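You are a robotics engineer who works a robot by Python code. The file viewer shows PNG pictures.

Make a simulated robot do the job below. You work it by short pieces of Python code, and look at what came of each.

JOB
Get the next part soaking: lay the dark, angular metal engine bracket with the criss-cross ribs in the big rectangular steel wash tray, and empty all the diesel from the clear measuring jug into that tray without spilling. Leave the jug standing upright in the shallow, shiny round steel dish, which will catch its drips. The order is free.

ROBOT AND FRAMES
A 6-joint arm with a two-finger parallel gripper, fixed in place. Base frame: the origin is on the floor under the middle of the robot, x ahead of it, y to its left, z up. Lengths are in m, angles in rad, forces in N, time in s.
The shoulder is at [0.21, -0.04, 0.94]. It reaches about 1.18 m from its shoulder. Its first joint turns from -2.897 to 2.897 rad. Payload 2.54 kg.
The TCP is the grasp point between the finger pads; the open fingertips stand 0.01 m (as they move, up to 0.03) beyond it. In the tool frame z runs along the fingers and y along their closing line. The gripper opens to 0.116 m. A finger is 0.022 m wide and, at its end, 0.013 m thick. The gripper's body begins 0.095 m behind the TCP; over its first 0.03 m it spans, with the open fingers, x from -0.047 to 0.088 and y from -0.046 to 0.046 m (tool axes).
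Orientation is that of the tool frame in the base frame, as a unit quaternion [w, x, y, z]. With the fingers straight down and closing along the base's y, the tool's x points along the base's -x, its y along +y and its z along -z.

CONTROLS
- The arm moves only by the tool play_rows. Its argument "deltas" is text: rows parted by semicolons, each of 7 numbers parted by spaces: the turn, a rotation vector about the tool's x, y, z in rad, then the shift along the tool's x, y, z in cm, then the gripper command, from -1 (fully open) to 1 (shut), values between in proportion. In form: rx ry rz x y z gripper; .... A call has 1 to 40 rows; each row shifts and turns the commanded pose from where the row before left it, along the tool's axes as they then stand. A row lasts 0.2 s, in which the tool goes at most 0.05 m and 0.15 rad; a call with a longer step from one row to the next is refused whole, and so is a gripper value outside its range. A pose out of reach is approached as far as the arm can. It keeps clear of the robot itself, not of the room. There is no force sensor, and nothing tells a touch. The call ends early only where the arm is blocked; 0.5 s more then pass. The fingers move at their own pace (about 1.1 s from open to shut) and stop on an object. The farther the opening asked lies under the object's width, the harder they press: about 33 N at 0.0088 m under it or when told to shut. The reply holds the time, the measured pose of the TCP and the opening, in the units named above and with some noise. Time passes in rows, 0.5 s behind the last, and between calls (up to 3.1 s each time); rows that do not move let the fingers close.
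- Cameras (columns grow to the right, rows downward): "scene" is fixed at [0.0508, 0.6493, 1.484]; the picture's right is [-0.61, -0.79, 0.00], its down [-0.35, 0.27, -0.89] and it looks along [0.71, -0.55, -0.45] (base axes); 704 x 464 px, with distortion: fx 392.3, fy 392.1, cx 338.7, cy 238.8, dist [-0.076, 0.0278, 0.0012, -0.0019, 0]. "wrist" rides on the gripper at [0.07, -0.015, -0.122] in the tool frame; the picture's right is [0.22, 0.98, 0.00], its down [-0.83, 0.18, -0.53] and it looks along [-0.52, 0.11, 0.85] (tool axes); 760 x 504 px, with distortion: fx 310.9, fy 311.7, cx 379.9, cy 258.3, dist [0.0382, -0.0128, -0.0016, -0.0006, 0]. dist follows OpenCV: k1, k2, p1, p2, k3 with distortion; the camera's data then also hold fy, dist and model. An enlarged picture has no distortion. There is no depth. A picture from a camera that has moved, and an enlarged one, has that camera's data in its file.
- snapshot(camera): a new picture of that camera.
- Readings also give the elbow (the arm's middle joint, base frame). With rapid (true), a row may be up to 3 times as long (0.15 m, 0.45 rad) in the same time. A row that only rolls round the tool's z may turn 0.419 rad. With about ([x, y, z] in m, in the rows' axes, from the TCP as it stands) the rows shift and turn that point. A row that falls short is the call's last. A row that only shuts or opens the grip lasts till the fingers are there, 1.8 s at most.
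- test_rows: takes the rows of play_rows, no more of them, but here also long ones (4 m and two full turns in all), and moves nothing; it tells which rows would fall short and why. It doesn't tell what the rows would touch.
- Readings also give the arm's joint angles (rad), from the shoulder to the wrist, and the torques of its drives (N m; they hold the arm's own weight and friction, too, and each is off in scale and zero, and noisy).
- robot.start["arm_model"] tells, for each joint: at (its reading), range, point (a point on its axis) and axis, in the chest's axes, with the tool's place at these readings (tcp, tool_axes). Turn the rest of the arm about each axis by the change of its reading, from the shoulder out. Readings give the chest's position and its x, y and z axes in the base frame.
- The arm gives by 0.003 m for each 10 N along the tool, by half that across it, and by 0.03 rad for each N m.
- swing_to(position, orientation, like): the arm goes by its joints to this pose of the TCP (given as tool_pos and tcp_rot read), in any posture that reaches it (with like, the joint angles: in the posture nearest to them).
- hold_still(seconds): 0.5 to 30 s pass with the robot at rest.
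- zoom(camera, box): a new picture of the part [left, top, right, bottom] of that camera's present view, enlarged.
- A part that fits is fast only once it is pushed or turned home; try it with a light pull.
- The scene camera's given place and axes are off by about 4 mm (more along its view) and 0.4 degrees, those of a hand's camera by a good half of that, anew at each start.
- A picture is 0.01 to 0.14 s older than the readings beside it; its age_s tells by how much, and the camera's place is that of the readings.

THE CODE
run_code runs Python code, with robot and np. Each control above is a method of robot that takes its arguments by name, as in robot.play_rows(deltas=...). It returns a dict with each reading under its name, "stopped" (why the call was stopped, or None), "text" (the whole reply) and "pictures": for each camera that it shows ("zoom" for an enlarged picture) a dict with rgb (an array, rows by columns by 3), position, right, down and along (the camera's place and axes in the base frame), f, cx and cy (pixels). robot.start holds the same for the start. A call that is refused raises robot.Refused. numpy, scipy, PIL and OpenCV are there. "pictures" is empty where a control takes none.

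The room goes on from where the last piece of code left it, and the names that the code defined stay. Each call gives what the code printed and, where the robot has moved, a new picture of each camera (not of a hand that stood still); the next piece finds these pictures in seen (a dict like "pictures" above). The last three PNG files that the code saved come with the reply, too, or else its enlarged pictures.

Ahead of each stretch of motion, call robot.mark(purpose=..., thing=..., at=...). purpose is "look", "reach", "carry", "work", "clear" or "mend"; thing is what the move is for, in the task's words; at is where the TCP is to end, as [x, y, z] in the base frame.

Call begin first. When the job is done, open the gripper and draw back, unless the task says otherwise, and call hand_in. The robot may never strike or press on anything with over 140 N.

Request:
begin()

```text
The code runs in /workdir/runs/start0.
clock: 0.0
tool_pos: [0.3691, -0.3877, 1.2098]
tcp_rot: [0.001, 0.0, 1.0, 0.0]
finger_gap: 0.1161
joint angles: [1.145, -0.239, 0.0, 1.356, 0.002, 1.569, -1.147]
joint torques: [0.53, -9.07, 0.43, -16.66, -0.1, -0.01, 0.14]
elbow: [0.1678, 0.0572, 1.3706]
chest position: [0.2105, -0.0004, 0.9397]
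chest axes: [[1.0, -0.0002, -0.0005], [0.0002, 1.0, 0.0007], [0.0005, -0.0007, 1.0]]
at 0 s; pictures: scene, wrist
```

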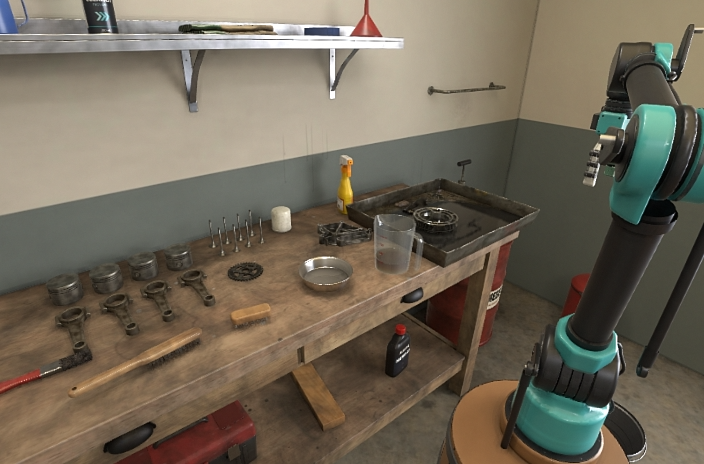

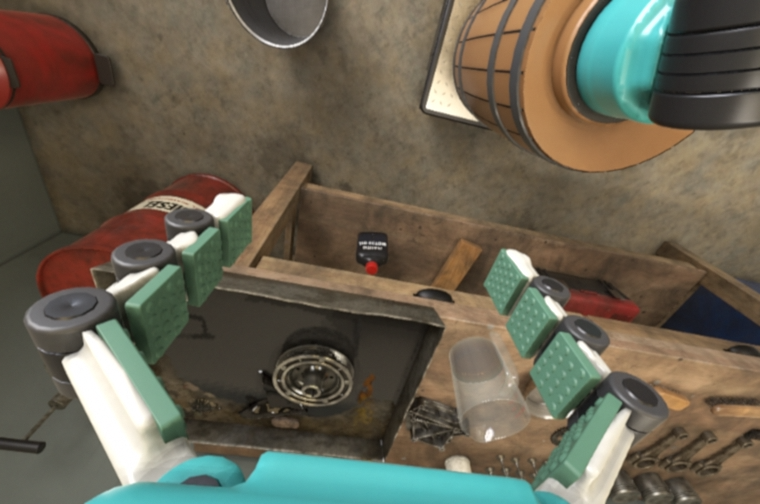

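```python
import json
from PIL import Image
s=robot.start
print({k:v for k,v in s.items() if k not in('pictures',)})
for c,p in s['pictures'].items():
    print(c,{k:v for k,v in p.items() if k!='rgb'})
z1=robot.zoom(camera='scene',box=[290,180,450,300])
z2=robot.zoom(camera='scene',box=[330,150,560,290])
z3=robot.zoom(camera='wrist',box=[380,300,580,470])
for z in (z1,z2,z3):
    print({k:v for k,v in z['pictures']['zoom'].items() if k!='rgb'}, z['pictures']['zoom']['rgb'].shape)
```

```text
{'stopped': None, 'text': 'clock: 0.0\ntool_pos: [0.3691, -0.3877, 1.2098]\ntcp_rot: [0.001, 0.0, 1.0, 0.0]\nfinger_gap: 0.1161\njoint angles: [1.145, -0.239, 0.0, 1.356, 0.002, 1.569, -1.147]\njoint torques: [0.53, -9.07, 0.43, -16.66, -0.1, -0.01, 0.14]\nelbow: [0.1678, 0.0572, 1.3706]\nchest position: [0.2105, -0.0004, 0.9397]\nchest axes: [[1.0, -0.0002, -0.0005], [0.0002, 1.0, 0.0007], [0.0005, -0.0007, 1.0]]', 'clock': 0.0, 'tool_pos': [0.3691, -0.3877, 1.2098], 'tcp_rot': [0.001, 0.0, 1.0, 0.0], 'finger_gap': 0.1161, 'joint angles': [1.145, -0.239, 0.0, 1.356, 0.002, 1.569, -1.147], 'joint torques': [0.53, -9.07, 0.43, -16.66, -0.1, -0.01, 0.14], 'elbow': [0.1678, 0.0572, 1.3706], 'chest position': [0.2105, -0.0004, 0.9397], 'chest axes': [[1.0, -0.0002, -0.0005], [0.0002, 1.0, 0.0007], [0.0005, -0.0007, 1.0]], 'arm_model': {'at': [1.14563, -0.23928, 0.0, 1.35595, 0.00209, 1.56835, -1.14633], 'range': [[-2.86234, 2.86234], [-0.90757, 1.46608], [0.0, 0.0], [0.48869, 2.9147], [-2.86234, 2.86234], [-2.00713, 2.00713], [-3.00197, 3.00197]], 'point': [[-0.0004, -0.0394, -0.1592], [-0.0005, -0.0393, 0.0008], [-0.0136, -0.0104, 0.1306], [-0.0442, 0.0571, 0.4333], [0.1148, -0.2942, 0.5178], [0.1561, -0.3853, 0.5179], [0.1563, -0.3855, 0.4529]], 'axis': [[0.0005, -0.0007, -1.0], [0.0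, 0.0, 0.0], [0.0, 0.0, 0.0], [0.0, 0.0, 0.0], [0.4124, -0.911, 0.0009], [0.911, 0.4124, 0.0023], [0.0034, -0.0021, -1.0]], 'slides': [False, False, False, False, False, False, False], 'tcp': [0.1569, -0.3858, 0.2729], 'tool_axes': [[-1.0, -0.0007, -0.0034], [-0.0007, 1.0, -0.0022], [0.0034, -0.0021, -1.0]]}}
scene {'position': array([0.0508, 0.6493, 1.484 ]), 'right': array([-0.6119, -0.7909,  0.    ]), 'down': array([-0.3539,  0.2738, -0.8943]), 'along': array([ 0.7073, -0.5473, -0.4475]), 'f': 392.3, 'cx': 338.7, 'cy': 238.8, 'fy': 392.1, 'dist': array([-0.076 ,  0.0278,  0.0012, -0.0019,  0.    ]), 'model': 'radial', 'age_s': 0.052}
wrist {'position': array([ 0.2969, -0.4032,  1.3317]), 'right': array([-0.2162,  0.9764, -0.0011]), 'down': array([0.8241, 0.183 , 0.5361]), 'along': array([ 0.5237,  0.115 , -0.8442]), 'f': 310.9, 'cx': 379.9, 'cy': 258.3, 'fy': 311.7, 'dist': array([ 0.0382, -0.0128, -0.0016, -0.0006,  0.    ]), 'model': 'radial', 'age_s': 0.017}
{'position': array([0.0508, 0.6493, 1.484 ]), 'right': array([-0.6119, -0.7909,  0.    ]), 'down': array([-0.3539,  0.2738, -0.8943]), 'along': array([ 0.7073, -0.5473, -0.4475]), 'f': 1493.3, 'cx': 230.9, 'cy': 225.9, 'age_s': 0.052} (461, 704, 3)
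{'position': array([0.0508, 0.6493, 1.484 ]), 'right': array([-0.6119, -0.7909,  0.    ]), 'down': array([-0.3539,  0.2738, -0.8943]), 'along': array([ 0.7073, -0.5473, -0.4475]), 'f': 1166.7, 'cx': 25.7, 'cy': 288.6, 'age_s': 0.052} (461, 704, 3)
{'position': array([ 0.2969, -0.4032,  1.3317]), 'right': array([-0.2162,  0.9764, -0.0011]), 'down': array([0.8241, 0.183 , 0.5361]), 'along': array([ 0.5237,  0.115 , -0.8442]), 'f': 936.4, 'cx': 82.1, 'cy': -124.4, 'age_s': 0.017} (505, 760, 3)
at 0 s; pictures: 002_zoom.png, 003_zoom.png, 004_zoom.png
```

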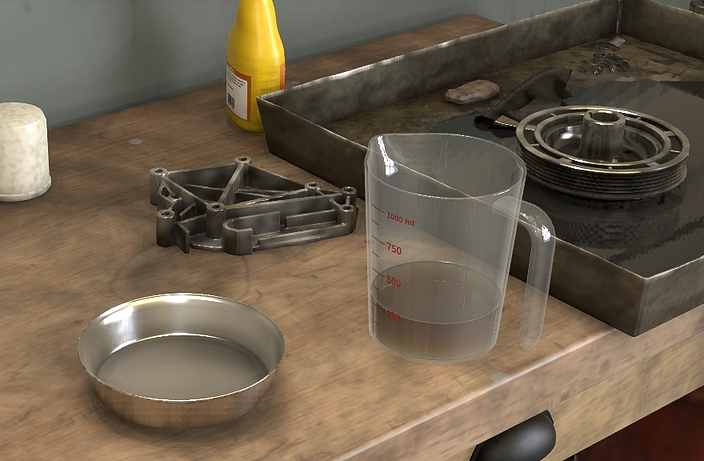

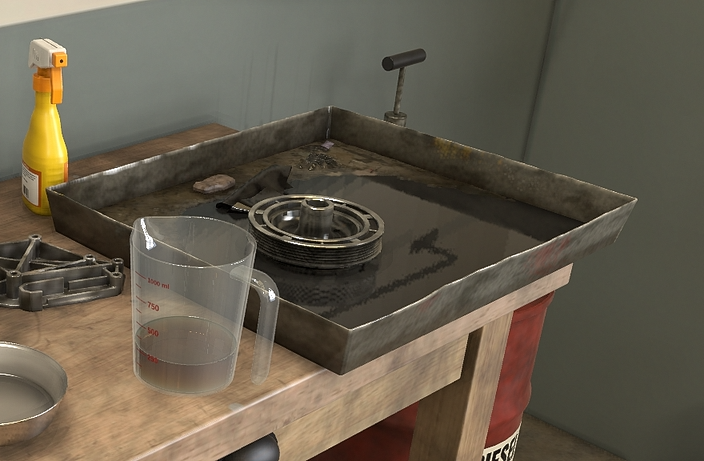

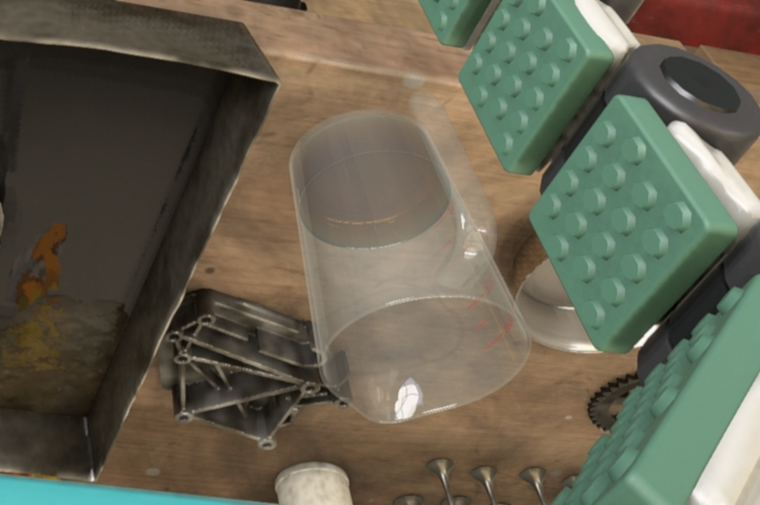

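```python
import cv2
from scipy.spatial.transform import Rotation as Rot
Z={}
def zm(name,cam,box):
    z=robot.zoom(camera=cam,box=box)['pictures']['zoom']; Z[name]=z
    Image.fromarray(z['rgb']).save(name+'.png'); return z
def ray(p,u,v):
    if 'dist' in p and p.get('dist') is not None:
        K=np.array([[p['f'],0,p['cx']],[0,p.get('fy',p['f']),p['cy']],[0,0,1]])
        x,y=cv2.undistortPoints(np.array([[[u,v]]],float),K,np.array(p['dist'],float))[0,0]
    else:
        x=(u-p['cx'])/p['f']; y=(v-p['cy'])/p['f']
    d=np.array(p['along'])+x*np.array(p['right'])+y*np.array(p['down'])
    return np.array(p['position']),d/np.linalg.norm(d)
def onz(p,u,v,z):
    o,d=ray(p,u,v); return o+d*(z-o[2])/d[2]
def tri(*obs):
    A=np.zeros((3,3));b=np.zeros(3);R=[]
    for p,u,v in obs:
        o,d=ray(p,u,v);M=np.eye(3)-np.outer(d,d);A+=M;b+=M@o;R.append((o,M))
    X=np.linalg.solve(A,b)
    return X,[round(float(np.linalg.norm(M@(X-o))),4) for o,M in R]
def proj(p,X):
    X=np.atleast_2d(np.array(X,float))-p['position']
    c=np.stack([X@p['right'],X@p['down'],X@p['along']],1)
    if 'dist' in p and p.get('dist') is not None:
        K=np.array([[p['f'],0,p['cx']],[0,p.get('fy',p['f']),p['cy']],[0,0,1]])
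        return cv2.projectPoints(c,np.zeros(3),np.zeros(3),K,np.array(p['dist'],float))[0][:,0]
    return np.stack([p['f']*c[:,0]/c[:,2]+p['cx'],p['f']*c[:,1]/c[:,2]+p['cy']],1)
Z['s1']=z1['pictures']['zoom'];Z['s2']=z2['pictures']['zoom'];Z['w1']=z3['pictures']['zoom']
zm('sj','scene',[352,205,452,280])
zm('sb','scene',[305,205,385,258])
zm('wb','wrist',[395,385,485,455])
```

```text
at 0 s; pictures: sj.png, sb.png, wb.png
```

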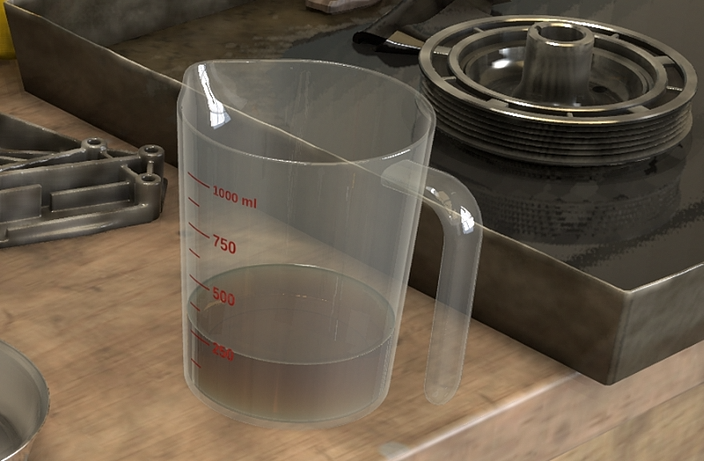

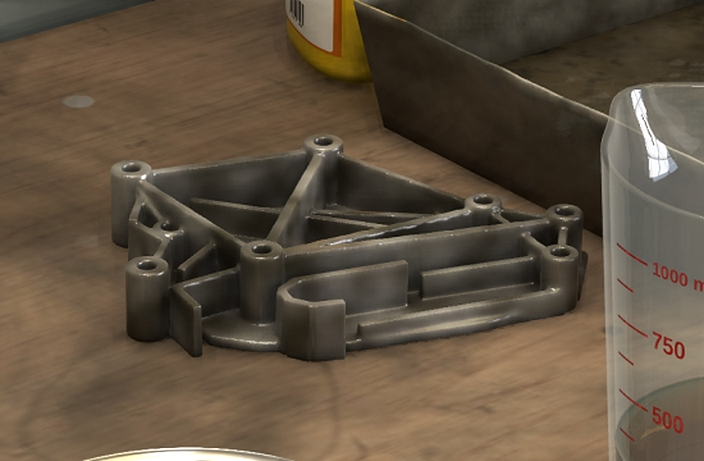

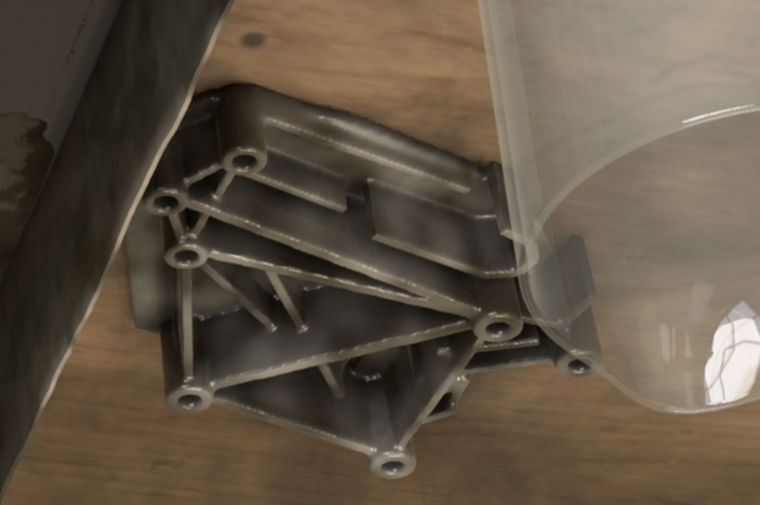

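```python
zm('wj','wrist',[420,325,560,450])
zm('wt','wrist',[140,260,460,480])
zm('sd','scene',[285,240,370,300])
```

```text
at 0 s; pictures: wj.png, wt.png, sd.png
```

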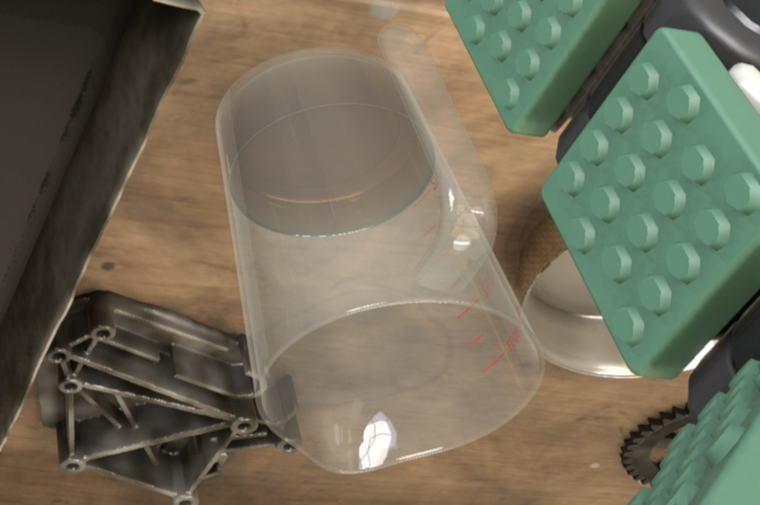

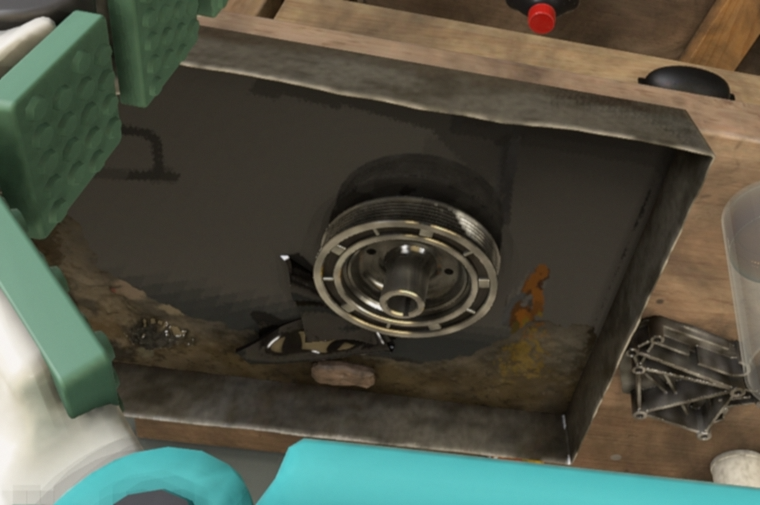

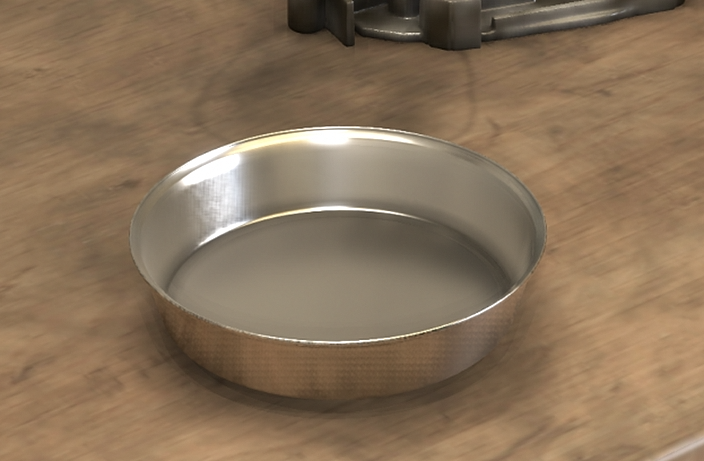

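```python
np.set_printoptions(precision=4,suppress=True)
sb,wb=Z['sb'],Z['wb']
B={'A':((131,167),(392,464)),'B':((323,141),(189,399)),'C':((483,200),(185,256)),'D':((564,210),(165,202)),'E':((560,251),(244,160)),'F':((261,248),(497,327)),'G':((146,264),(577,366))}
BP={}
for k,(a,b) in B.items():
    BP[k],e=tri((sb,*a),(wb,*b));print(k,BP[k],e)
print('tray near-left top',tri((Z['s2'],350,331),(Z['wt'],712,156)))
print('tray far-left top',tri((Z['s2'],46,189),(Z['wt'],571,463)))
print('tray near-left bot',tri((Z['s2'],341,374),(Z['wt'],688,110)))
print('spot1',tri((Z['sb'],78,101),(Z['wt'],615,457)))
print('spot2',tri((Z['sj'],393,450),(Z['wj'],384,9)))
print('pulley hub',tri((Z['sj'],559,33),(Z['wt'],401,303)))
print('soap',tri((Z['s2'],214,182),(Z['wt'],344,375)))
print('spout',tri((Z['sj'],196,64),(Z['wj'],345,472)))
print('handle bottom',tri((Z['sj'],441,398),(Z['wj'],397,33)))
```

```text
A [ 1.0857 -0.0665  0.9136] [0.0007, 0.0007]
B [ 1.0626 -0.147   0.9118] [0.0011, 0.0011]
C [ 0.987  -0.1692  0.9067] [0.0015, 0.0015]
D [ 0.9558 -0.1849  0.9091] [0.0013, 0.0013]
E [ 0.935  -0.1644  0.905 ] [0.0012, 0.0012]
F [ 0.9923 -0.0615  0.9147] [0.001, 0.001]
G [ 1.0156 -0.0236  0.9105] [0.0013, 0.0013]
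tray near-left top (array([ 0.6489, -0.211 ,  0.9406]), [0.003, 0.003])
tray far-left top (array([ 1.1203, -0.2101,  0.9397]), [0.0016, 0.0016])
tray near-left bot (array([ 0.6567, -0.2185,  0.8844]), [0.002, 0.002])
spot1 (array([ 1.2196, -0.131 ,  0.8805]), [0.0013, 0.0013])
spot2 (array([ 0.6833, -0.0941,  0.8809]), [0.0023, 0.0023])
pulley hub (array([ 0.8616, -0.4173,  0.952 ]), [0.0012, 0.0012])
soap (array([ 1.0717, -0.4652,  0.9025]), [0.001, 0.001])
spout (array([ 0.83  , -0.0965,  1.027 ]), [0.0013, 0.0013])
handle bottom (array([ 0.6673, -0.105 ,  0.9135]), [0.0028, 0.0028])
at 0 s; pictures: none, as the robot has not moved
```

```python
from scipy.optimize import least_squares
def fitcirc(obs,x0,fixz=None):
    def res(x):
        z=x[3] if fixz is None else fixz
        return [np.linalg.norm(onz(p,u,v,z)[:2]-x[:2])-x[2] for p,u,v in obs]
    r=least_squares(res,x0);return r.x,np.abs(r.fun).max()
sj,wj,sd=Z['sj'],Z['wj'],Z['sd']
rim=[(sj,*q) for q in [(436,118),(420,142),(380,158),(300,163),(240,152),(200,133),(410,85),(360,67),(310,60)]]+[(wj,*q) for q in [(262,380),(290,338),(350,310),(420,301),(490,310),(530,335),(543,368),(525,405),(480,433)]]
print('rim',fitcirc(rim,[.77,-.1,.06,1.03]))
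liq=[(sj,*q) for q in [(189,312),(230,274),(290,264),(350,277),(392,315),(360,353),(300,364),(230,351)]]+[(wj,*q) for q in [(229,185),(260,225),(320,236),(390,215),(434,165),(400,115),(340,103),(270,122)]]
print('liq',fitcirc(liq,[.77,-.1,.05,.92]))
base=[(sj,*q) for q in [(184,380),(215,412),(290,428),(350,420),(388,392)]]+[(wj,*q) for q in [(216,120),(240,80),(290,55),(340,48),(390,62)]]
print('base',fitcirc(base,[.77,-.1,.05,.88]), fitcirc(base,[.77,-.1,.05,.88],.882))
dish=[(sd,*q) for q in [(130,238),(160,185),(240,140),(340,126),(440,143),(520,187),(547,238),(510,295),(420,335),(330,345),(230,331),(160,293)]]+[(wj,*q) for q in [(522,312),(535,350),(580,372),(625,377),(535,278)]]
print('dish rim',fitcirc(dish,[.8,.08,.07,.92]))
db=[(sd,*q) for q in [(165,330),(230,382),(330,400),(430,385),(500,342)]]
print('dish base',fitcirc(db,[.8,.08,.07,.88],.881))
di=[(sd,*q) for q in [(170,285),(220,235),(280,213),(340,207),(420,220),(480,252),(510,285)]]
print('dish in',fitcirc(di,[.8,.08,.07,.88],.884))
zm('sh','scene',[398,220,438,270]);
zm('wh','wrist',[470,325,530,400]);
```

```text
rim (array([ 0.7598, -0.1   ,  0.0588,  1.0264]), np.float64(0.003816056350017985))
liq (array([ 0.762 , -0.0998,  0.0497,  0.9173]), np.float64(0.005595826778236168))
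base (array([ 0.7613, -0.0983,  0.0505,  0.8832]), np.float64(0.0033392033717653327)) (array([ 0.7617, -0.0987,  0.0497,  0.88  ]), np.float64(0.004047712079789156))
dish rim (array([0.8104, 0.1084, 0.0757, 0.9222]), np.float64(0.003713653834510125))
dish base (array([0.8241, 0.0976, 0.0664, 0.88  ]), np.float64(5.359245685718217e-05))
dish in (array([0.8224, 0.0997, 0.0634, 0.88  ]), np.float64(0.0015781207774202277))
at 0 s; pictures: sh.png, wh.png
```

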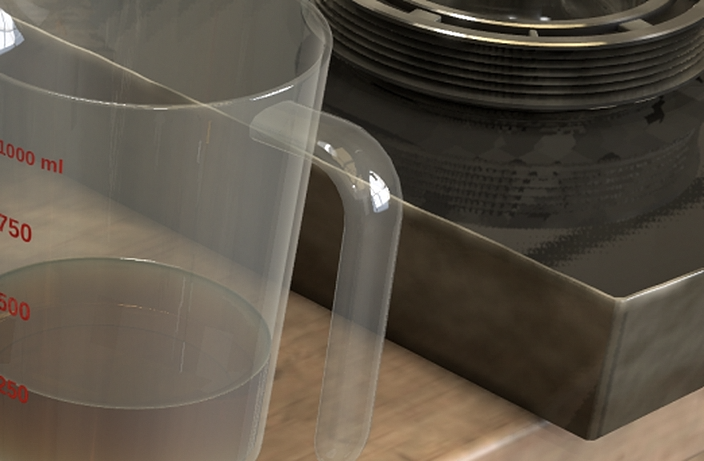

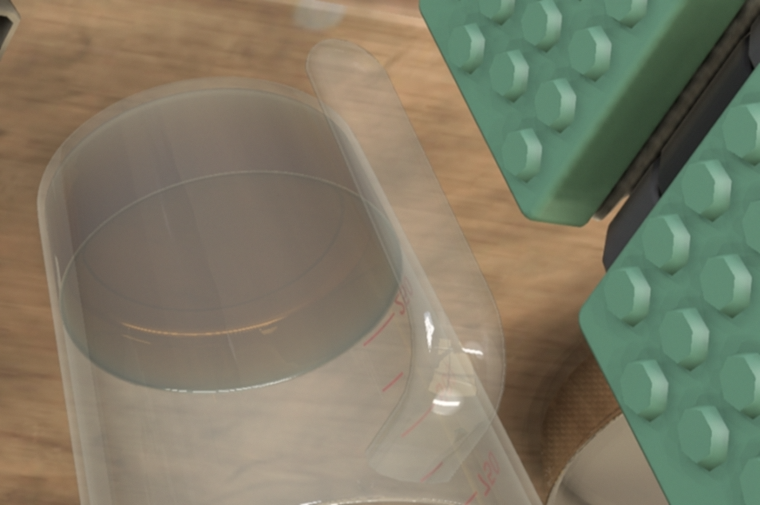

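```python
zm('fr','wrist',[460,230,700,504]);
zm('fl','wrist',[10,170,290,490]);
zm('sg','scene',[540,20,704,230]);
sh,wh=Z['sh'],Z['wh']
for nm,p,pts in [('sh',sh,[(344,230),(398,230),(320,420),(370,420)]),('wh',wh,[(312,85),(388,72),(405,300),(490,295)])]:
    for u,v in pts:
        o,d=ray(p,u,v); h=np.array([0.667,-0.105]); dd=d[:2]/np.linalg.norm(d[:2]); t=(h-o[:2])@dd/np.linalg.norm(d[:2]); X=o+t*d
        print(nm,(u,v),X,'lateral',np.cross(np.r_[dd,0],np.r_[X[:2]-h,0])[2].round(4),'head',np.degrees(np.arctan2(dd[1],dd[0])).round(1))
```

```text
sh (344, 230) [ 0.6703 -0.1022  0.9898] lateral 0.0043 head -50.5
sh (398, 230) [ 0.6582 -0.1121  0.9916] lateral -0.0113 head -51.4
sh (320, 420) [ 0.6714 -0.1013  0.924 ] lateral 0.0057 head -50.4
sh (370, 420) [ 0.6599 -0.1107  0.926 ] lateral -0.0092 head -51.3
wh (312, 85) [ 0.6737 -0.1137  0.9246] lateral -0.011 head 37.5
wh (388, 72) [ 0.6614 -0.0983  0.9281] lateral 0.0087 head 39.9
wh (405, 300) [ 0.6726 -0.1123  0.9951] lateral -0.0092 head 37.8
wh (490, 295) [ 0.6608 -0.0976  1.0002] lateral 0.0096 head 40.0
at 0 s; pictures: fr.png, fl.png, sg.png
```

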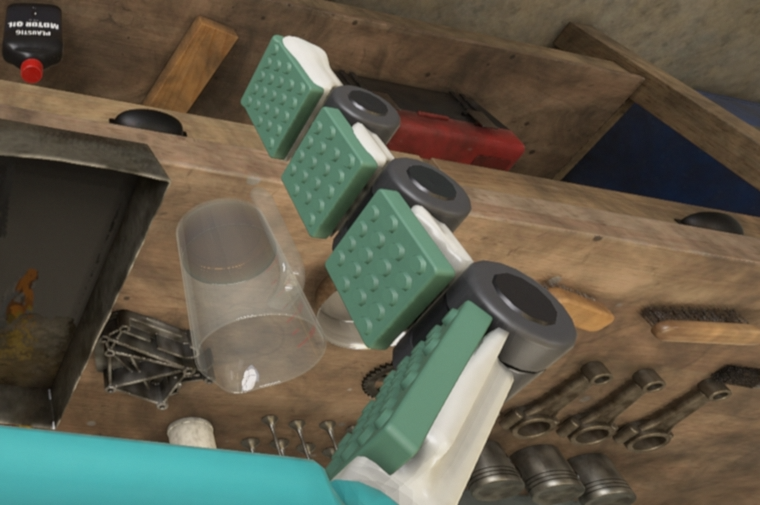

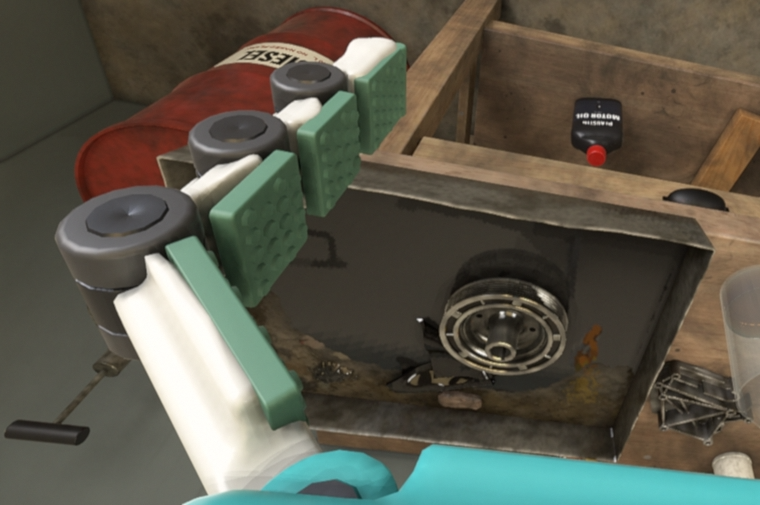

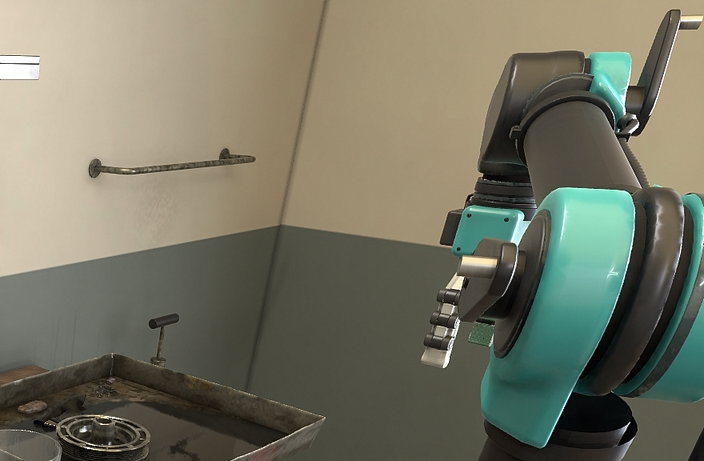

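```python
def Rq(q): return Rot.from_quat([q[1],q[2],q[3],q[0]]).as_matrix()
P0=np.array(s['tool_pos']);R0=Rq(s['tcp_rot'])
def intool(p,u,v,ax,val,P=P0,R=R0):
    o,d=ray(p,u,v);o=R.T@(o-P);d=R.T@d;return o+d*(val-o[ax])/d[ax]
fr,fl=Z['fr'],Z['fl']
for n,uv in [('tip near',(276,38)),('tip far',(242,100)),('p1 base near',(312,92)),('p1 base far',(275,157)),('p2 tip near',(326,109)),('p2 base near',(364,170)),('p2 base far',(316,236)),('p3 tip near',(383,192)),('p3 base near',(437,278)),('p3 base far',(368,346))]:
    print(n,intool(fr,*uv,1,0.058))
for n,uv in [('j1',(367,102)),('j2',(432,180)),('j3',(525,298)),('j1 out',(399,118)),('j2 out',(469,200)),('j3 out',(576,330)),('tip back',(325,52)),('prox pad end',(462,305)),('prox pad start',(380,460))]:
    print(n,intool(fr,*uv,0,0.011))
def ortho(p,z,x0,x1,y0,y1,res):
    xs=np.arange(x1,x0,-res);ys=np.arange(y1,y0,-res)
    XX,YY=np.meshgrid(xs,ys,indexing='ij')
    X=np.stack([XX.ravel(),YY.ravel(),np.full(XX.size,z)],1)
    uv=proj(p,X).reshape(len(xs),len(ys),2).astype(np.float32)
    im=cv2.remap(p['rgb'],uv[...,0],uv[...,1],cv2.INTER_CUBIC)
    return im
def grid(im,x0,x1,y0,y1,res,step):
    im=im.copy()
    for x in np.arange(np.ceil(x0/step)*step,x1,step):
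        r=int(round((x1-x)/res));cv2.line(im,(0,r),(12,r),(0,255,255),1);cv2.putText(im,'%.2f'%x,(14,r+4),0,.4,(0,255,255),1)
        for y in np.arange(np.ceil(y0/step)*step,y1,step):
            c=int(round((y1-y)/res));cv2.circle(im,(c,r),1,(0,255,255),-1)
    for y in np.arange(np.ceil(y0/step)*step,y1,step):
        c=int(round((y1-y)/res));cv2.line(im,(c,0),(c,12),(0,255,255),1);cv2.putText(im,'%.2f'%y,(c-16,24),0,.4,(0,255,255),1)
    return im
a=(0.90,1.12,-0.22,0.0,0.0003)
Image.fromarray(grid(ortho(wb,0.911,*a),*a,0.02)).save('o1.png')
a=(0.58,1.2,-0.95,-0.15,0.001)
Image.fromarray(grid(ortho(Z['s2'],0.89,*a),*a,0.05)).save('o2.png')
Image.fromarray(grid(ortho(s['pictures']['wrist'],0.89,*a),*a,0.05)).save('o3.png')
print(onz(Z['s2'],637,199,0.94),onz(Z['s2'],330,106,0.94))
```

```text
tip near [0.01   0.058  0.0057]
tip far [-0.0112  0.058   0.007 ]
p1 base near [ 0.0103  0.058  -0.018 ]
p1 base far [-0.0092  0.058  -0.0181]
p2 tip near [ 0.0109  0.058  -0.0249]
p2 base near [ 0.0106  0.058  -0.0427]
p2 base far [-0.0085  0.058  -0.0422]
p3 tip near [ 0.0114  0.058  -0.049 ]
p3 base near [ 0.011   0.058  -0.0661]
p3 base far [-0.0088  0.058  -0.0652]
j1 [ 0.011   0.0704 -0.019 ]
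j2 [ 0.011   0.0717 -0.0427]
j3 [ 0.011   0.072  -0.0674]
j1 out [ 0.011   0.0759 -0.0231]
j2 out [ 0.011   0.0767 -0.0466]
j3 out [ 0.011   0.0769 -0.0719]
tip back [0.011  0.0692 0.0013]
prox pad end [ 0.011   0.0593 -0.0705]
prox pad start [ 0.011   0.0345 -0.0926]
[ 0.6451 -0.7619  0.94  ] [ 1.1176 -0.7595  0.94  ]
at 0 s; pictures: o1.png, o2.png, o3.png
```

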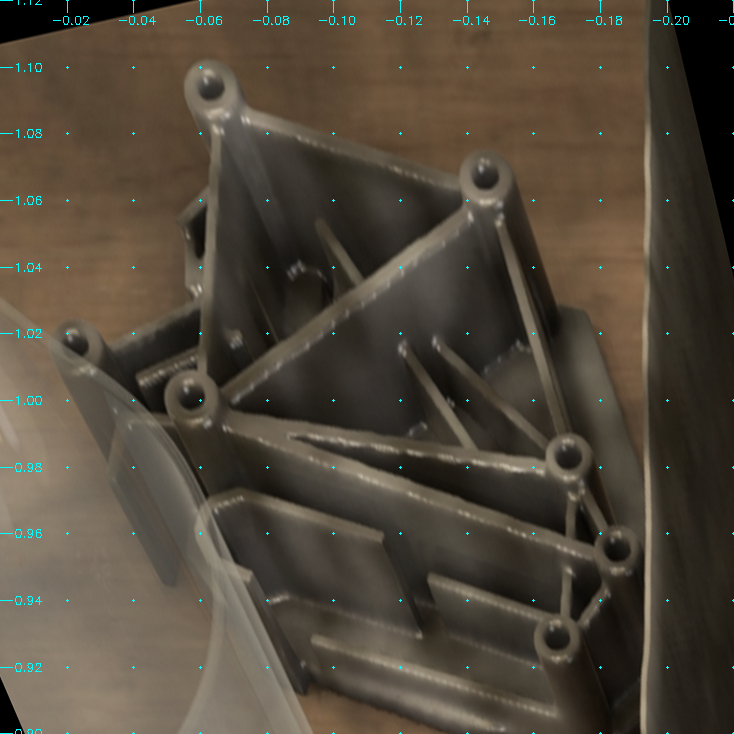

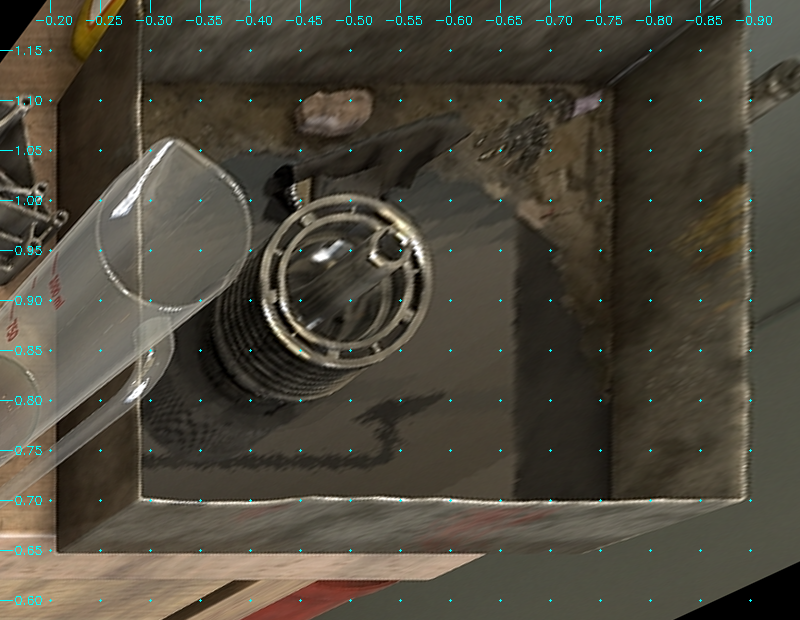

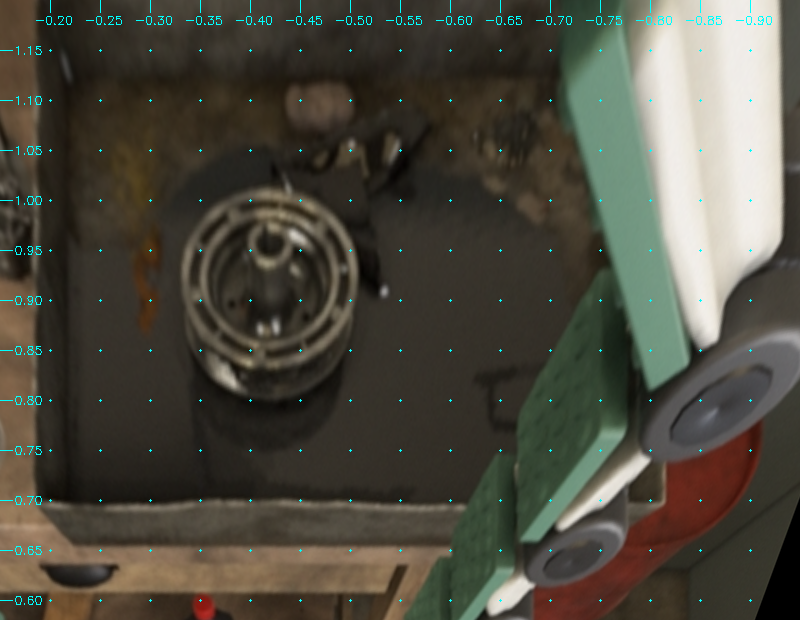

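```python
n=np.array([0.96,-0.28,0]);t=np.array([0.28,0.96,0])
for k,X in BP.items(): print(k,round(X@n,4),round(X@t,4),X[2].round(4))
for nm,a,b in [('tall end',(407,262),(374,237)),('tall curl end',(344,301),(502,232)),('low start',(422,272),(345,209)),('rim start',(359,324),(468,190)),('rim end',(549,292),(268,121)),('curl bot',(344,358),(497,163)),('tab bot',(200,356),(580,237)),('FC join',(345,240),(420,297))]:
    X,e=tri((sb,*a),(wb,*b));print(nm,X,e,round(X@n,4),round(X@t,4))
a=(0.90,1.12,-0.22,0.0,0.0003)
Image.fromarray(grid(ortho(sb,0.911,*a),*a,0.02)).save('o1.png')
im=cv2.resize(np.clip((sb['rgb']/255.)**0.6*255,0,255).astype(np.uint8)[110:380,90:610],None,fx=2.2,fy=2.2,interpolation=cv2.INTER_CUBIC);Image.fromarray(im).save('o2.png')
im=cv2.resize(np.clip((wb['rgb']/255.)**0.6*255,0,255).astype(np.uint8)[70:490,110:620],None,fx=2,fy=2,interpolation=cv2.INTER_CUBIC);Image.fromarray(im).save('o3.png')
```

```text
A 1.0609 0.2402 0.9136
B 1.0612 0.1564 0.9118
C 0.9949 0.1139 0.9067
D 0.9693 0.0901 0.9091
E 0.9436 0.1039 0.905
F 0.9699 0.2188 0.9147
G 0.9815 0.2617 0.9105
tall end [ 0.965  -0.1115  0.9051] [0.0019, 0.0019] 0.9576 0.1631
tall curl end [ 0.954  -0.0716  0.9048] [0.0018, 0.0018] 0.9358 0.1984
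low start [ 0.9656 -0.12    0.8973] [0.0011, 0.0011] 0.9605 0.1551
rim start [ 0.9551 -0.0801  0.8914] [0.0013, 0.0013] 0.9393 0.1906
rim end [ 0.9315 -0.1559  0.8918] [0.0019, 0.0019] 0.9379 0.1112
curl bot [ 0.9511 -0.0694  0.8823] [0.0018, 0.0018] 0.9325 0.1997
tab bot [ 0.9859 -0.0269  0.8823] [0.0017, 0.0017] 0.954 0.2503
FC join [ 0.9798 -0.0925  0.9145] [0.0018, 0.0018] 0.9665 0.1855
at 0 s; pictures: o1.png, o2.png, o3.png
```

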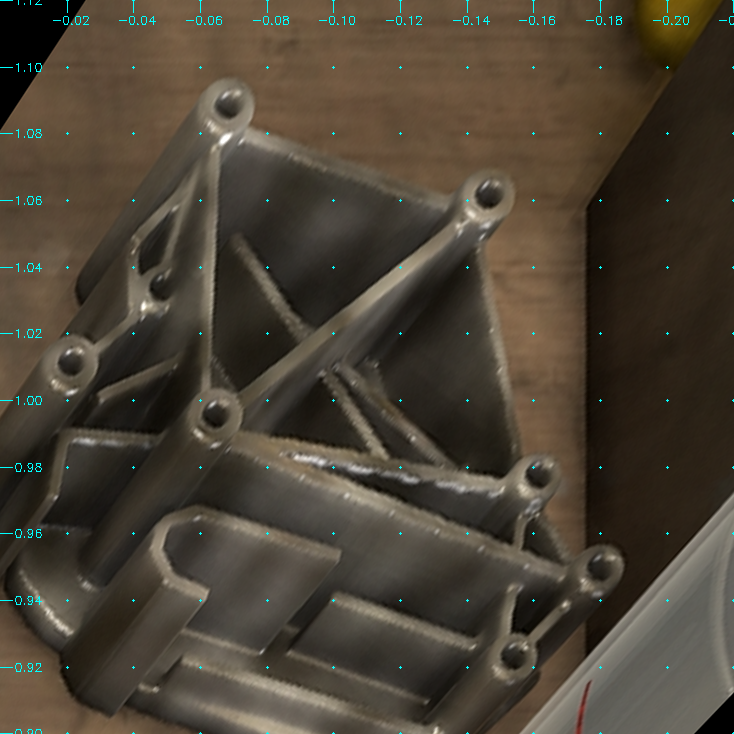

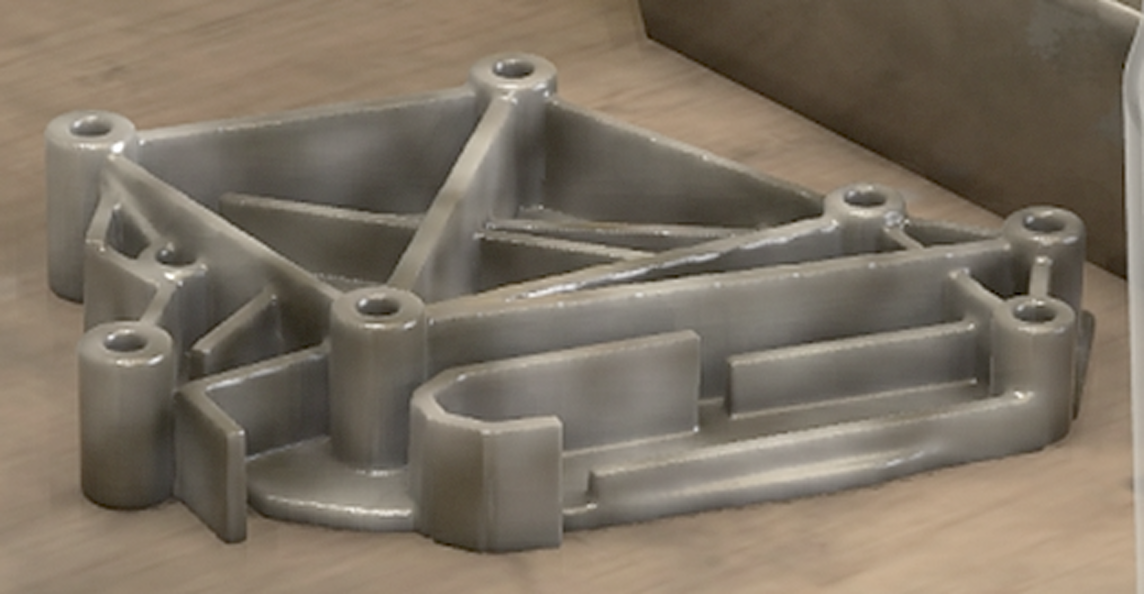

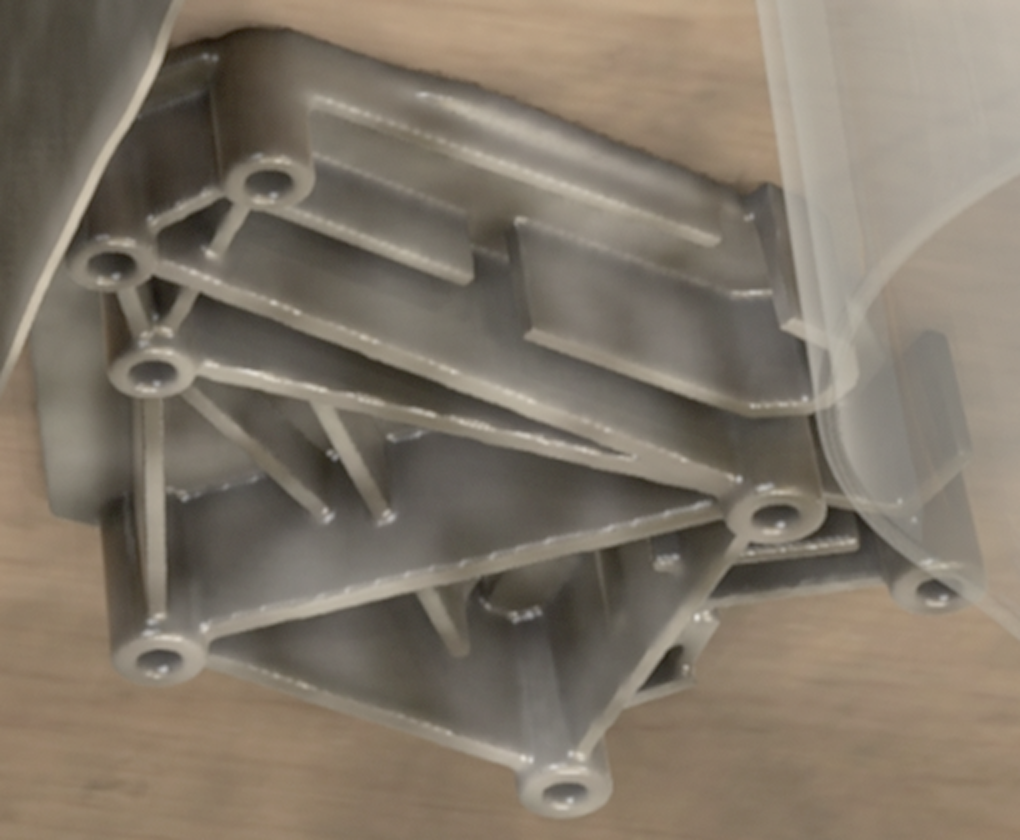

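```python
from scipy.spatial.transform import Slerp
from scipy.interpolate import CubicSpline, PchipInterpolator
cmd={'P':P0.copy(),'R':Rq([0,0,1,0]),'g':-1.0}
def Rz(a): return Rot.from_rotvec([0,0,np.radians(a)]).as_matrix()
Rdown=Rq([0,0,1,0])
def rows_of(poses,start=None):
    P,R=(cmd['P'],cmd['R']) if start is None else start
    out=[]
    for p,r,g in poses:
        rv=Rot.from_matrix(R.T@r).as_rotvec(); d=R.T@(p-P)*100
        out.append('%.5f %.5f %.5f %.4f %.4f %.4f %.4f'%(*rv,*d,g)); P,R=p,r
    return '; '.join(out)
def path(way,vmax=0.04,wmax=0.12,start=None,ramp=3):
    """smooth path through waypoints [(P,R,g)], eased at both ends"""
    st=(cmd['P'],cmd['R'],cmd['g']) if start is None else start
    W=[st]+list(way)
    Ps=np.array([w[0] for w in W],float);Rs=Rot.from_matrix([w[1] for w in W]);gs=[w[2] for w in W]
    seg=[max(np.linalg.norm(Ps[i+1]-Ps[i])/vmax,(Rs[i].inv()*Rs[i+1]).magnitude()/wmax,1e-3) for i in range(len(W)-1)]
    u=np.r_[0,np.cumsum(seg)];fP=PchipInterpolator(u,Ps);fR=Slerp(u,Rs)
    uu=np.linspace(0,u[-1],600);pp=fP(uu);rr=fR(uu)
    c=np.r_[0,np.cumsum(np.maximum(np.linalg.norm(np.diff(pp,axis=0),axis=1)/vmax,(rr[:-1].inv()*rr[1:]).magnitude()/wmax)+1e-9)]
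    N=1
    while True:
        v=np.array([min(1,(i+0.6)/ramp,(N-i-0.4)/ramp) for i in range(N)])
        if v.sum()>=c[-1]:break
        N+=1
    ui=np.clip(np.interp(np.cumsum(v)/v.sum()*c[-1],c,uu),0,u[-1])
    return [(fP(x),fR(x).as_matrix(),float(np.interp(x,u,gs))) for x in ui]
last={}
def play(poses,**kw):
    global last
    r=robot.play_rows(deltas=rows_of(poses),**kw)
    cmd['P'],cmd['R'],cmd['g']=np.array(poses[-1][0]),poses[-1][1],poses[-1][2]
    last=r
    print(r['text'])
    print('n',len(poses),'err mm',((np.array(r['tool_pos'])-cmd['P'])*1000).round(1),'rot deg',np.degrees(Rot.from_matrix(Rq(r['tcp_rot'])@cmd['R'].T).as_rotvec()).round(2),'stopped',r['stopped'])
    return r
def test(poses,start=None):
    r=robot.test_rows(deltas=rows_of(poses,start));print(r['text']);return r
Rb=Rz(73.7)@Rdown
G=np.array([1.0193,-0.1109,0.905])
pa=path([(np.array([0.80,-0.205,1.15]),Rz(50)@Rdown,-1),(G+[0,0,0.085],Rb,-1)],vmax=0.047)
print(len(pa));test(pa)
print('bottle',onz(s['pictures']['scene'],345,212,0.88))
```

```text
20
every row is in reach
bottle [ 1.1791 -0.2555  0.88  ]
at 0 s; pictures: scene, wrist
```

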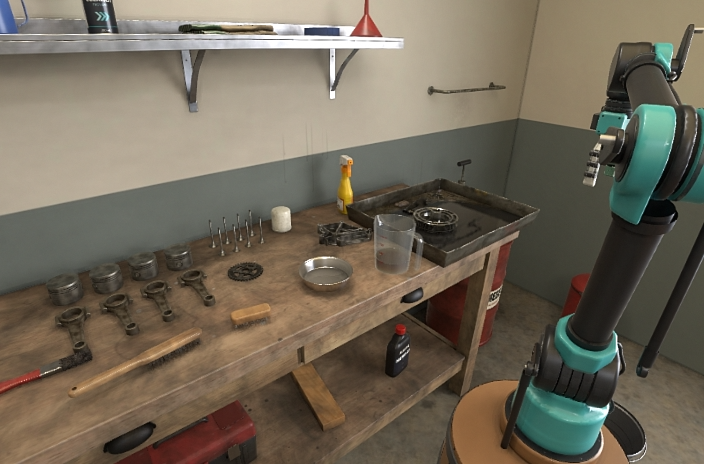

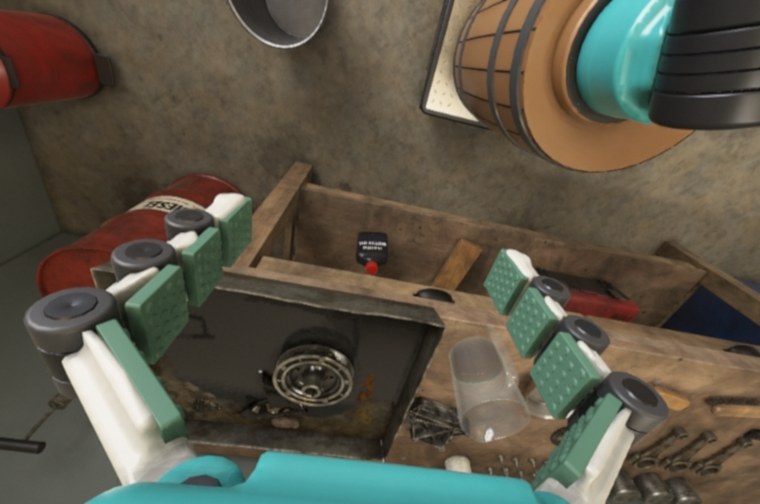

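```python
robot.mark(purpose='reach',thing='engine bracket',at=G.tolist())
pa=path([(np.array([0.82,-0.20,1.14]),Rz(52)@Rdown,-1),(G+[0,0,0.065],Rb,-1)],vmax=0.047)
r=play(pa)
```

```text
clock: 5.0
tool_pos: [1.0178, -0.1088, 0.9746]
tcp_rot: [-0.002, -0.6, 0.8, -0.001]
finger_gap: 0.1161
joint angles: [0.086, 0.791, 0.0, 1.651, -0.003, 1.571, -1.372]
joint torques: [0.54, -39.08, 0.53, -16.42, -0.03, -0.06, 0.1]
elbow: [0.5262, -0.0646, 1.253]
joints allow a turn about the tool's z of: [4.363, -1.571]
chest position: [0.211, -0.0001, 0.9396]
chest axes: [[1.0, 0.0001, -0.0011], [-0.0001, 1.0, 0.0005], [0.0011, -0.0005, 1.0]]
n 20 err mm [-1.5  2.1  4.6] rot deg [-0.23  0.11  0.04] stopped None
at 5 s; pictures: scene, wrist
```

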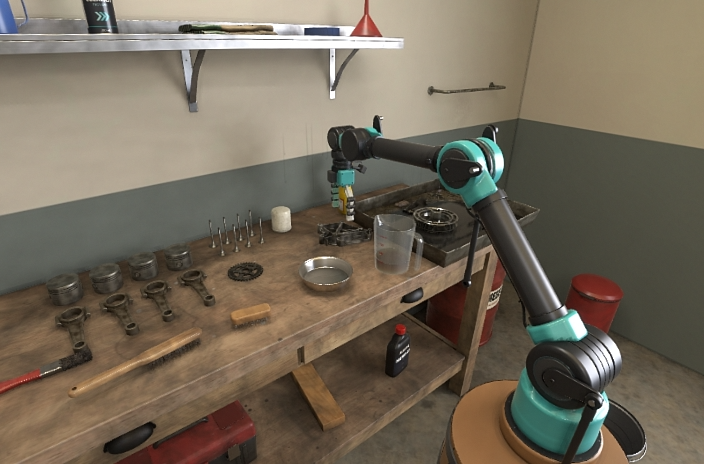

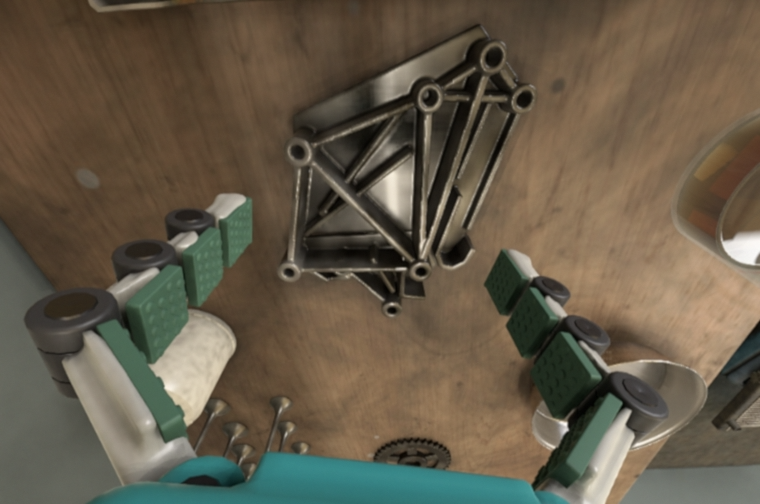

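```python
W2=seen['wrist']
rr=robot.zoom(camera='wrist',box=[260,10,560,330]);print(rr['text'])
Z['wb2']=rr['pictures']['zoom'];wb2=Z['wb2']
Image.fromarray(np.clip((wb2['rgb']/255.)**0.7*255,0,255).astype(np.uint8)).resize((1520,1010),Image.BICUBIC).crop((300,0,1250,1010)).save('o1.png')
print({k:v for k,v in wb2.items() if k!='rgb'},wb2['rgb'].shape)
for k,X in BP.items():print(k,proj(wb2,X)*2-[300,0])
zm('sg2','scene',[300,160,390,255]);
```

```text
1.61 times; it has an f, cx and cy of its own
{'position': array([ 1.0133, -0.1808,  1.0952]), 'right': array([-0.9977,  0.0675,  0.0012]), 'down': array([0.0578, 0.8456, 0.5307]), 'along': array([ 0.0349,  0.5295, -0.8476]), 'f': 500.1, 'cx': 332.4, 'cy': 389.6, 'age_s': 0.037} (505, 760, 3)
A [[ 66.2376 799.9771]]
B [[ 95.784  402.7561]]
C [[527.3169 222.8003]]
D [[735.3757  91.8637]]
E [[837.5119 230.8706]]
F [[498.3253 797.0511]]
G [[398.7622 925.3562]]
at 5 s; pictures: o1.png, sg2.png
```

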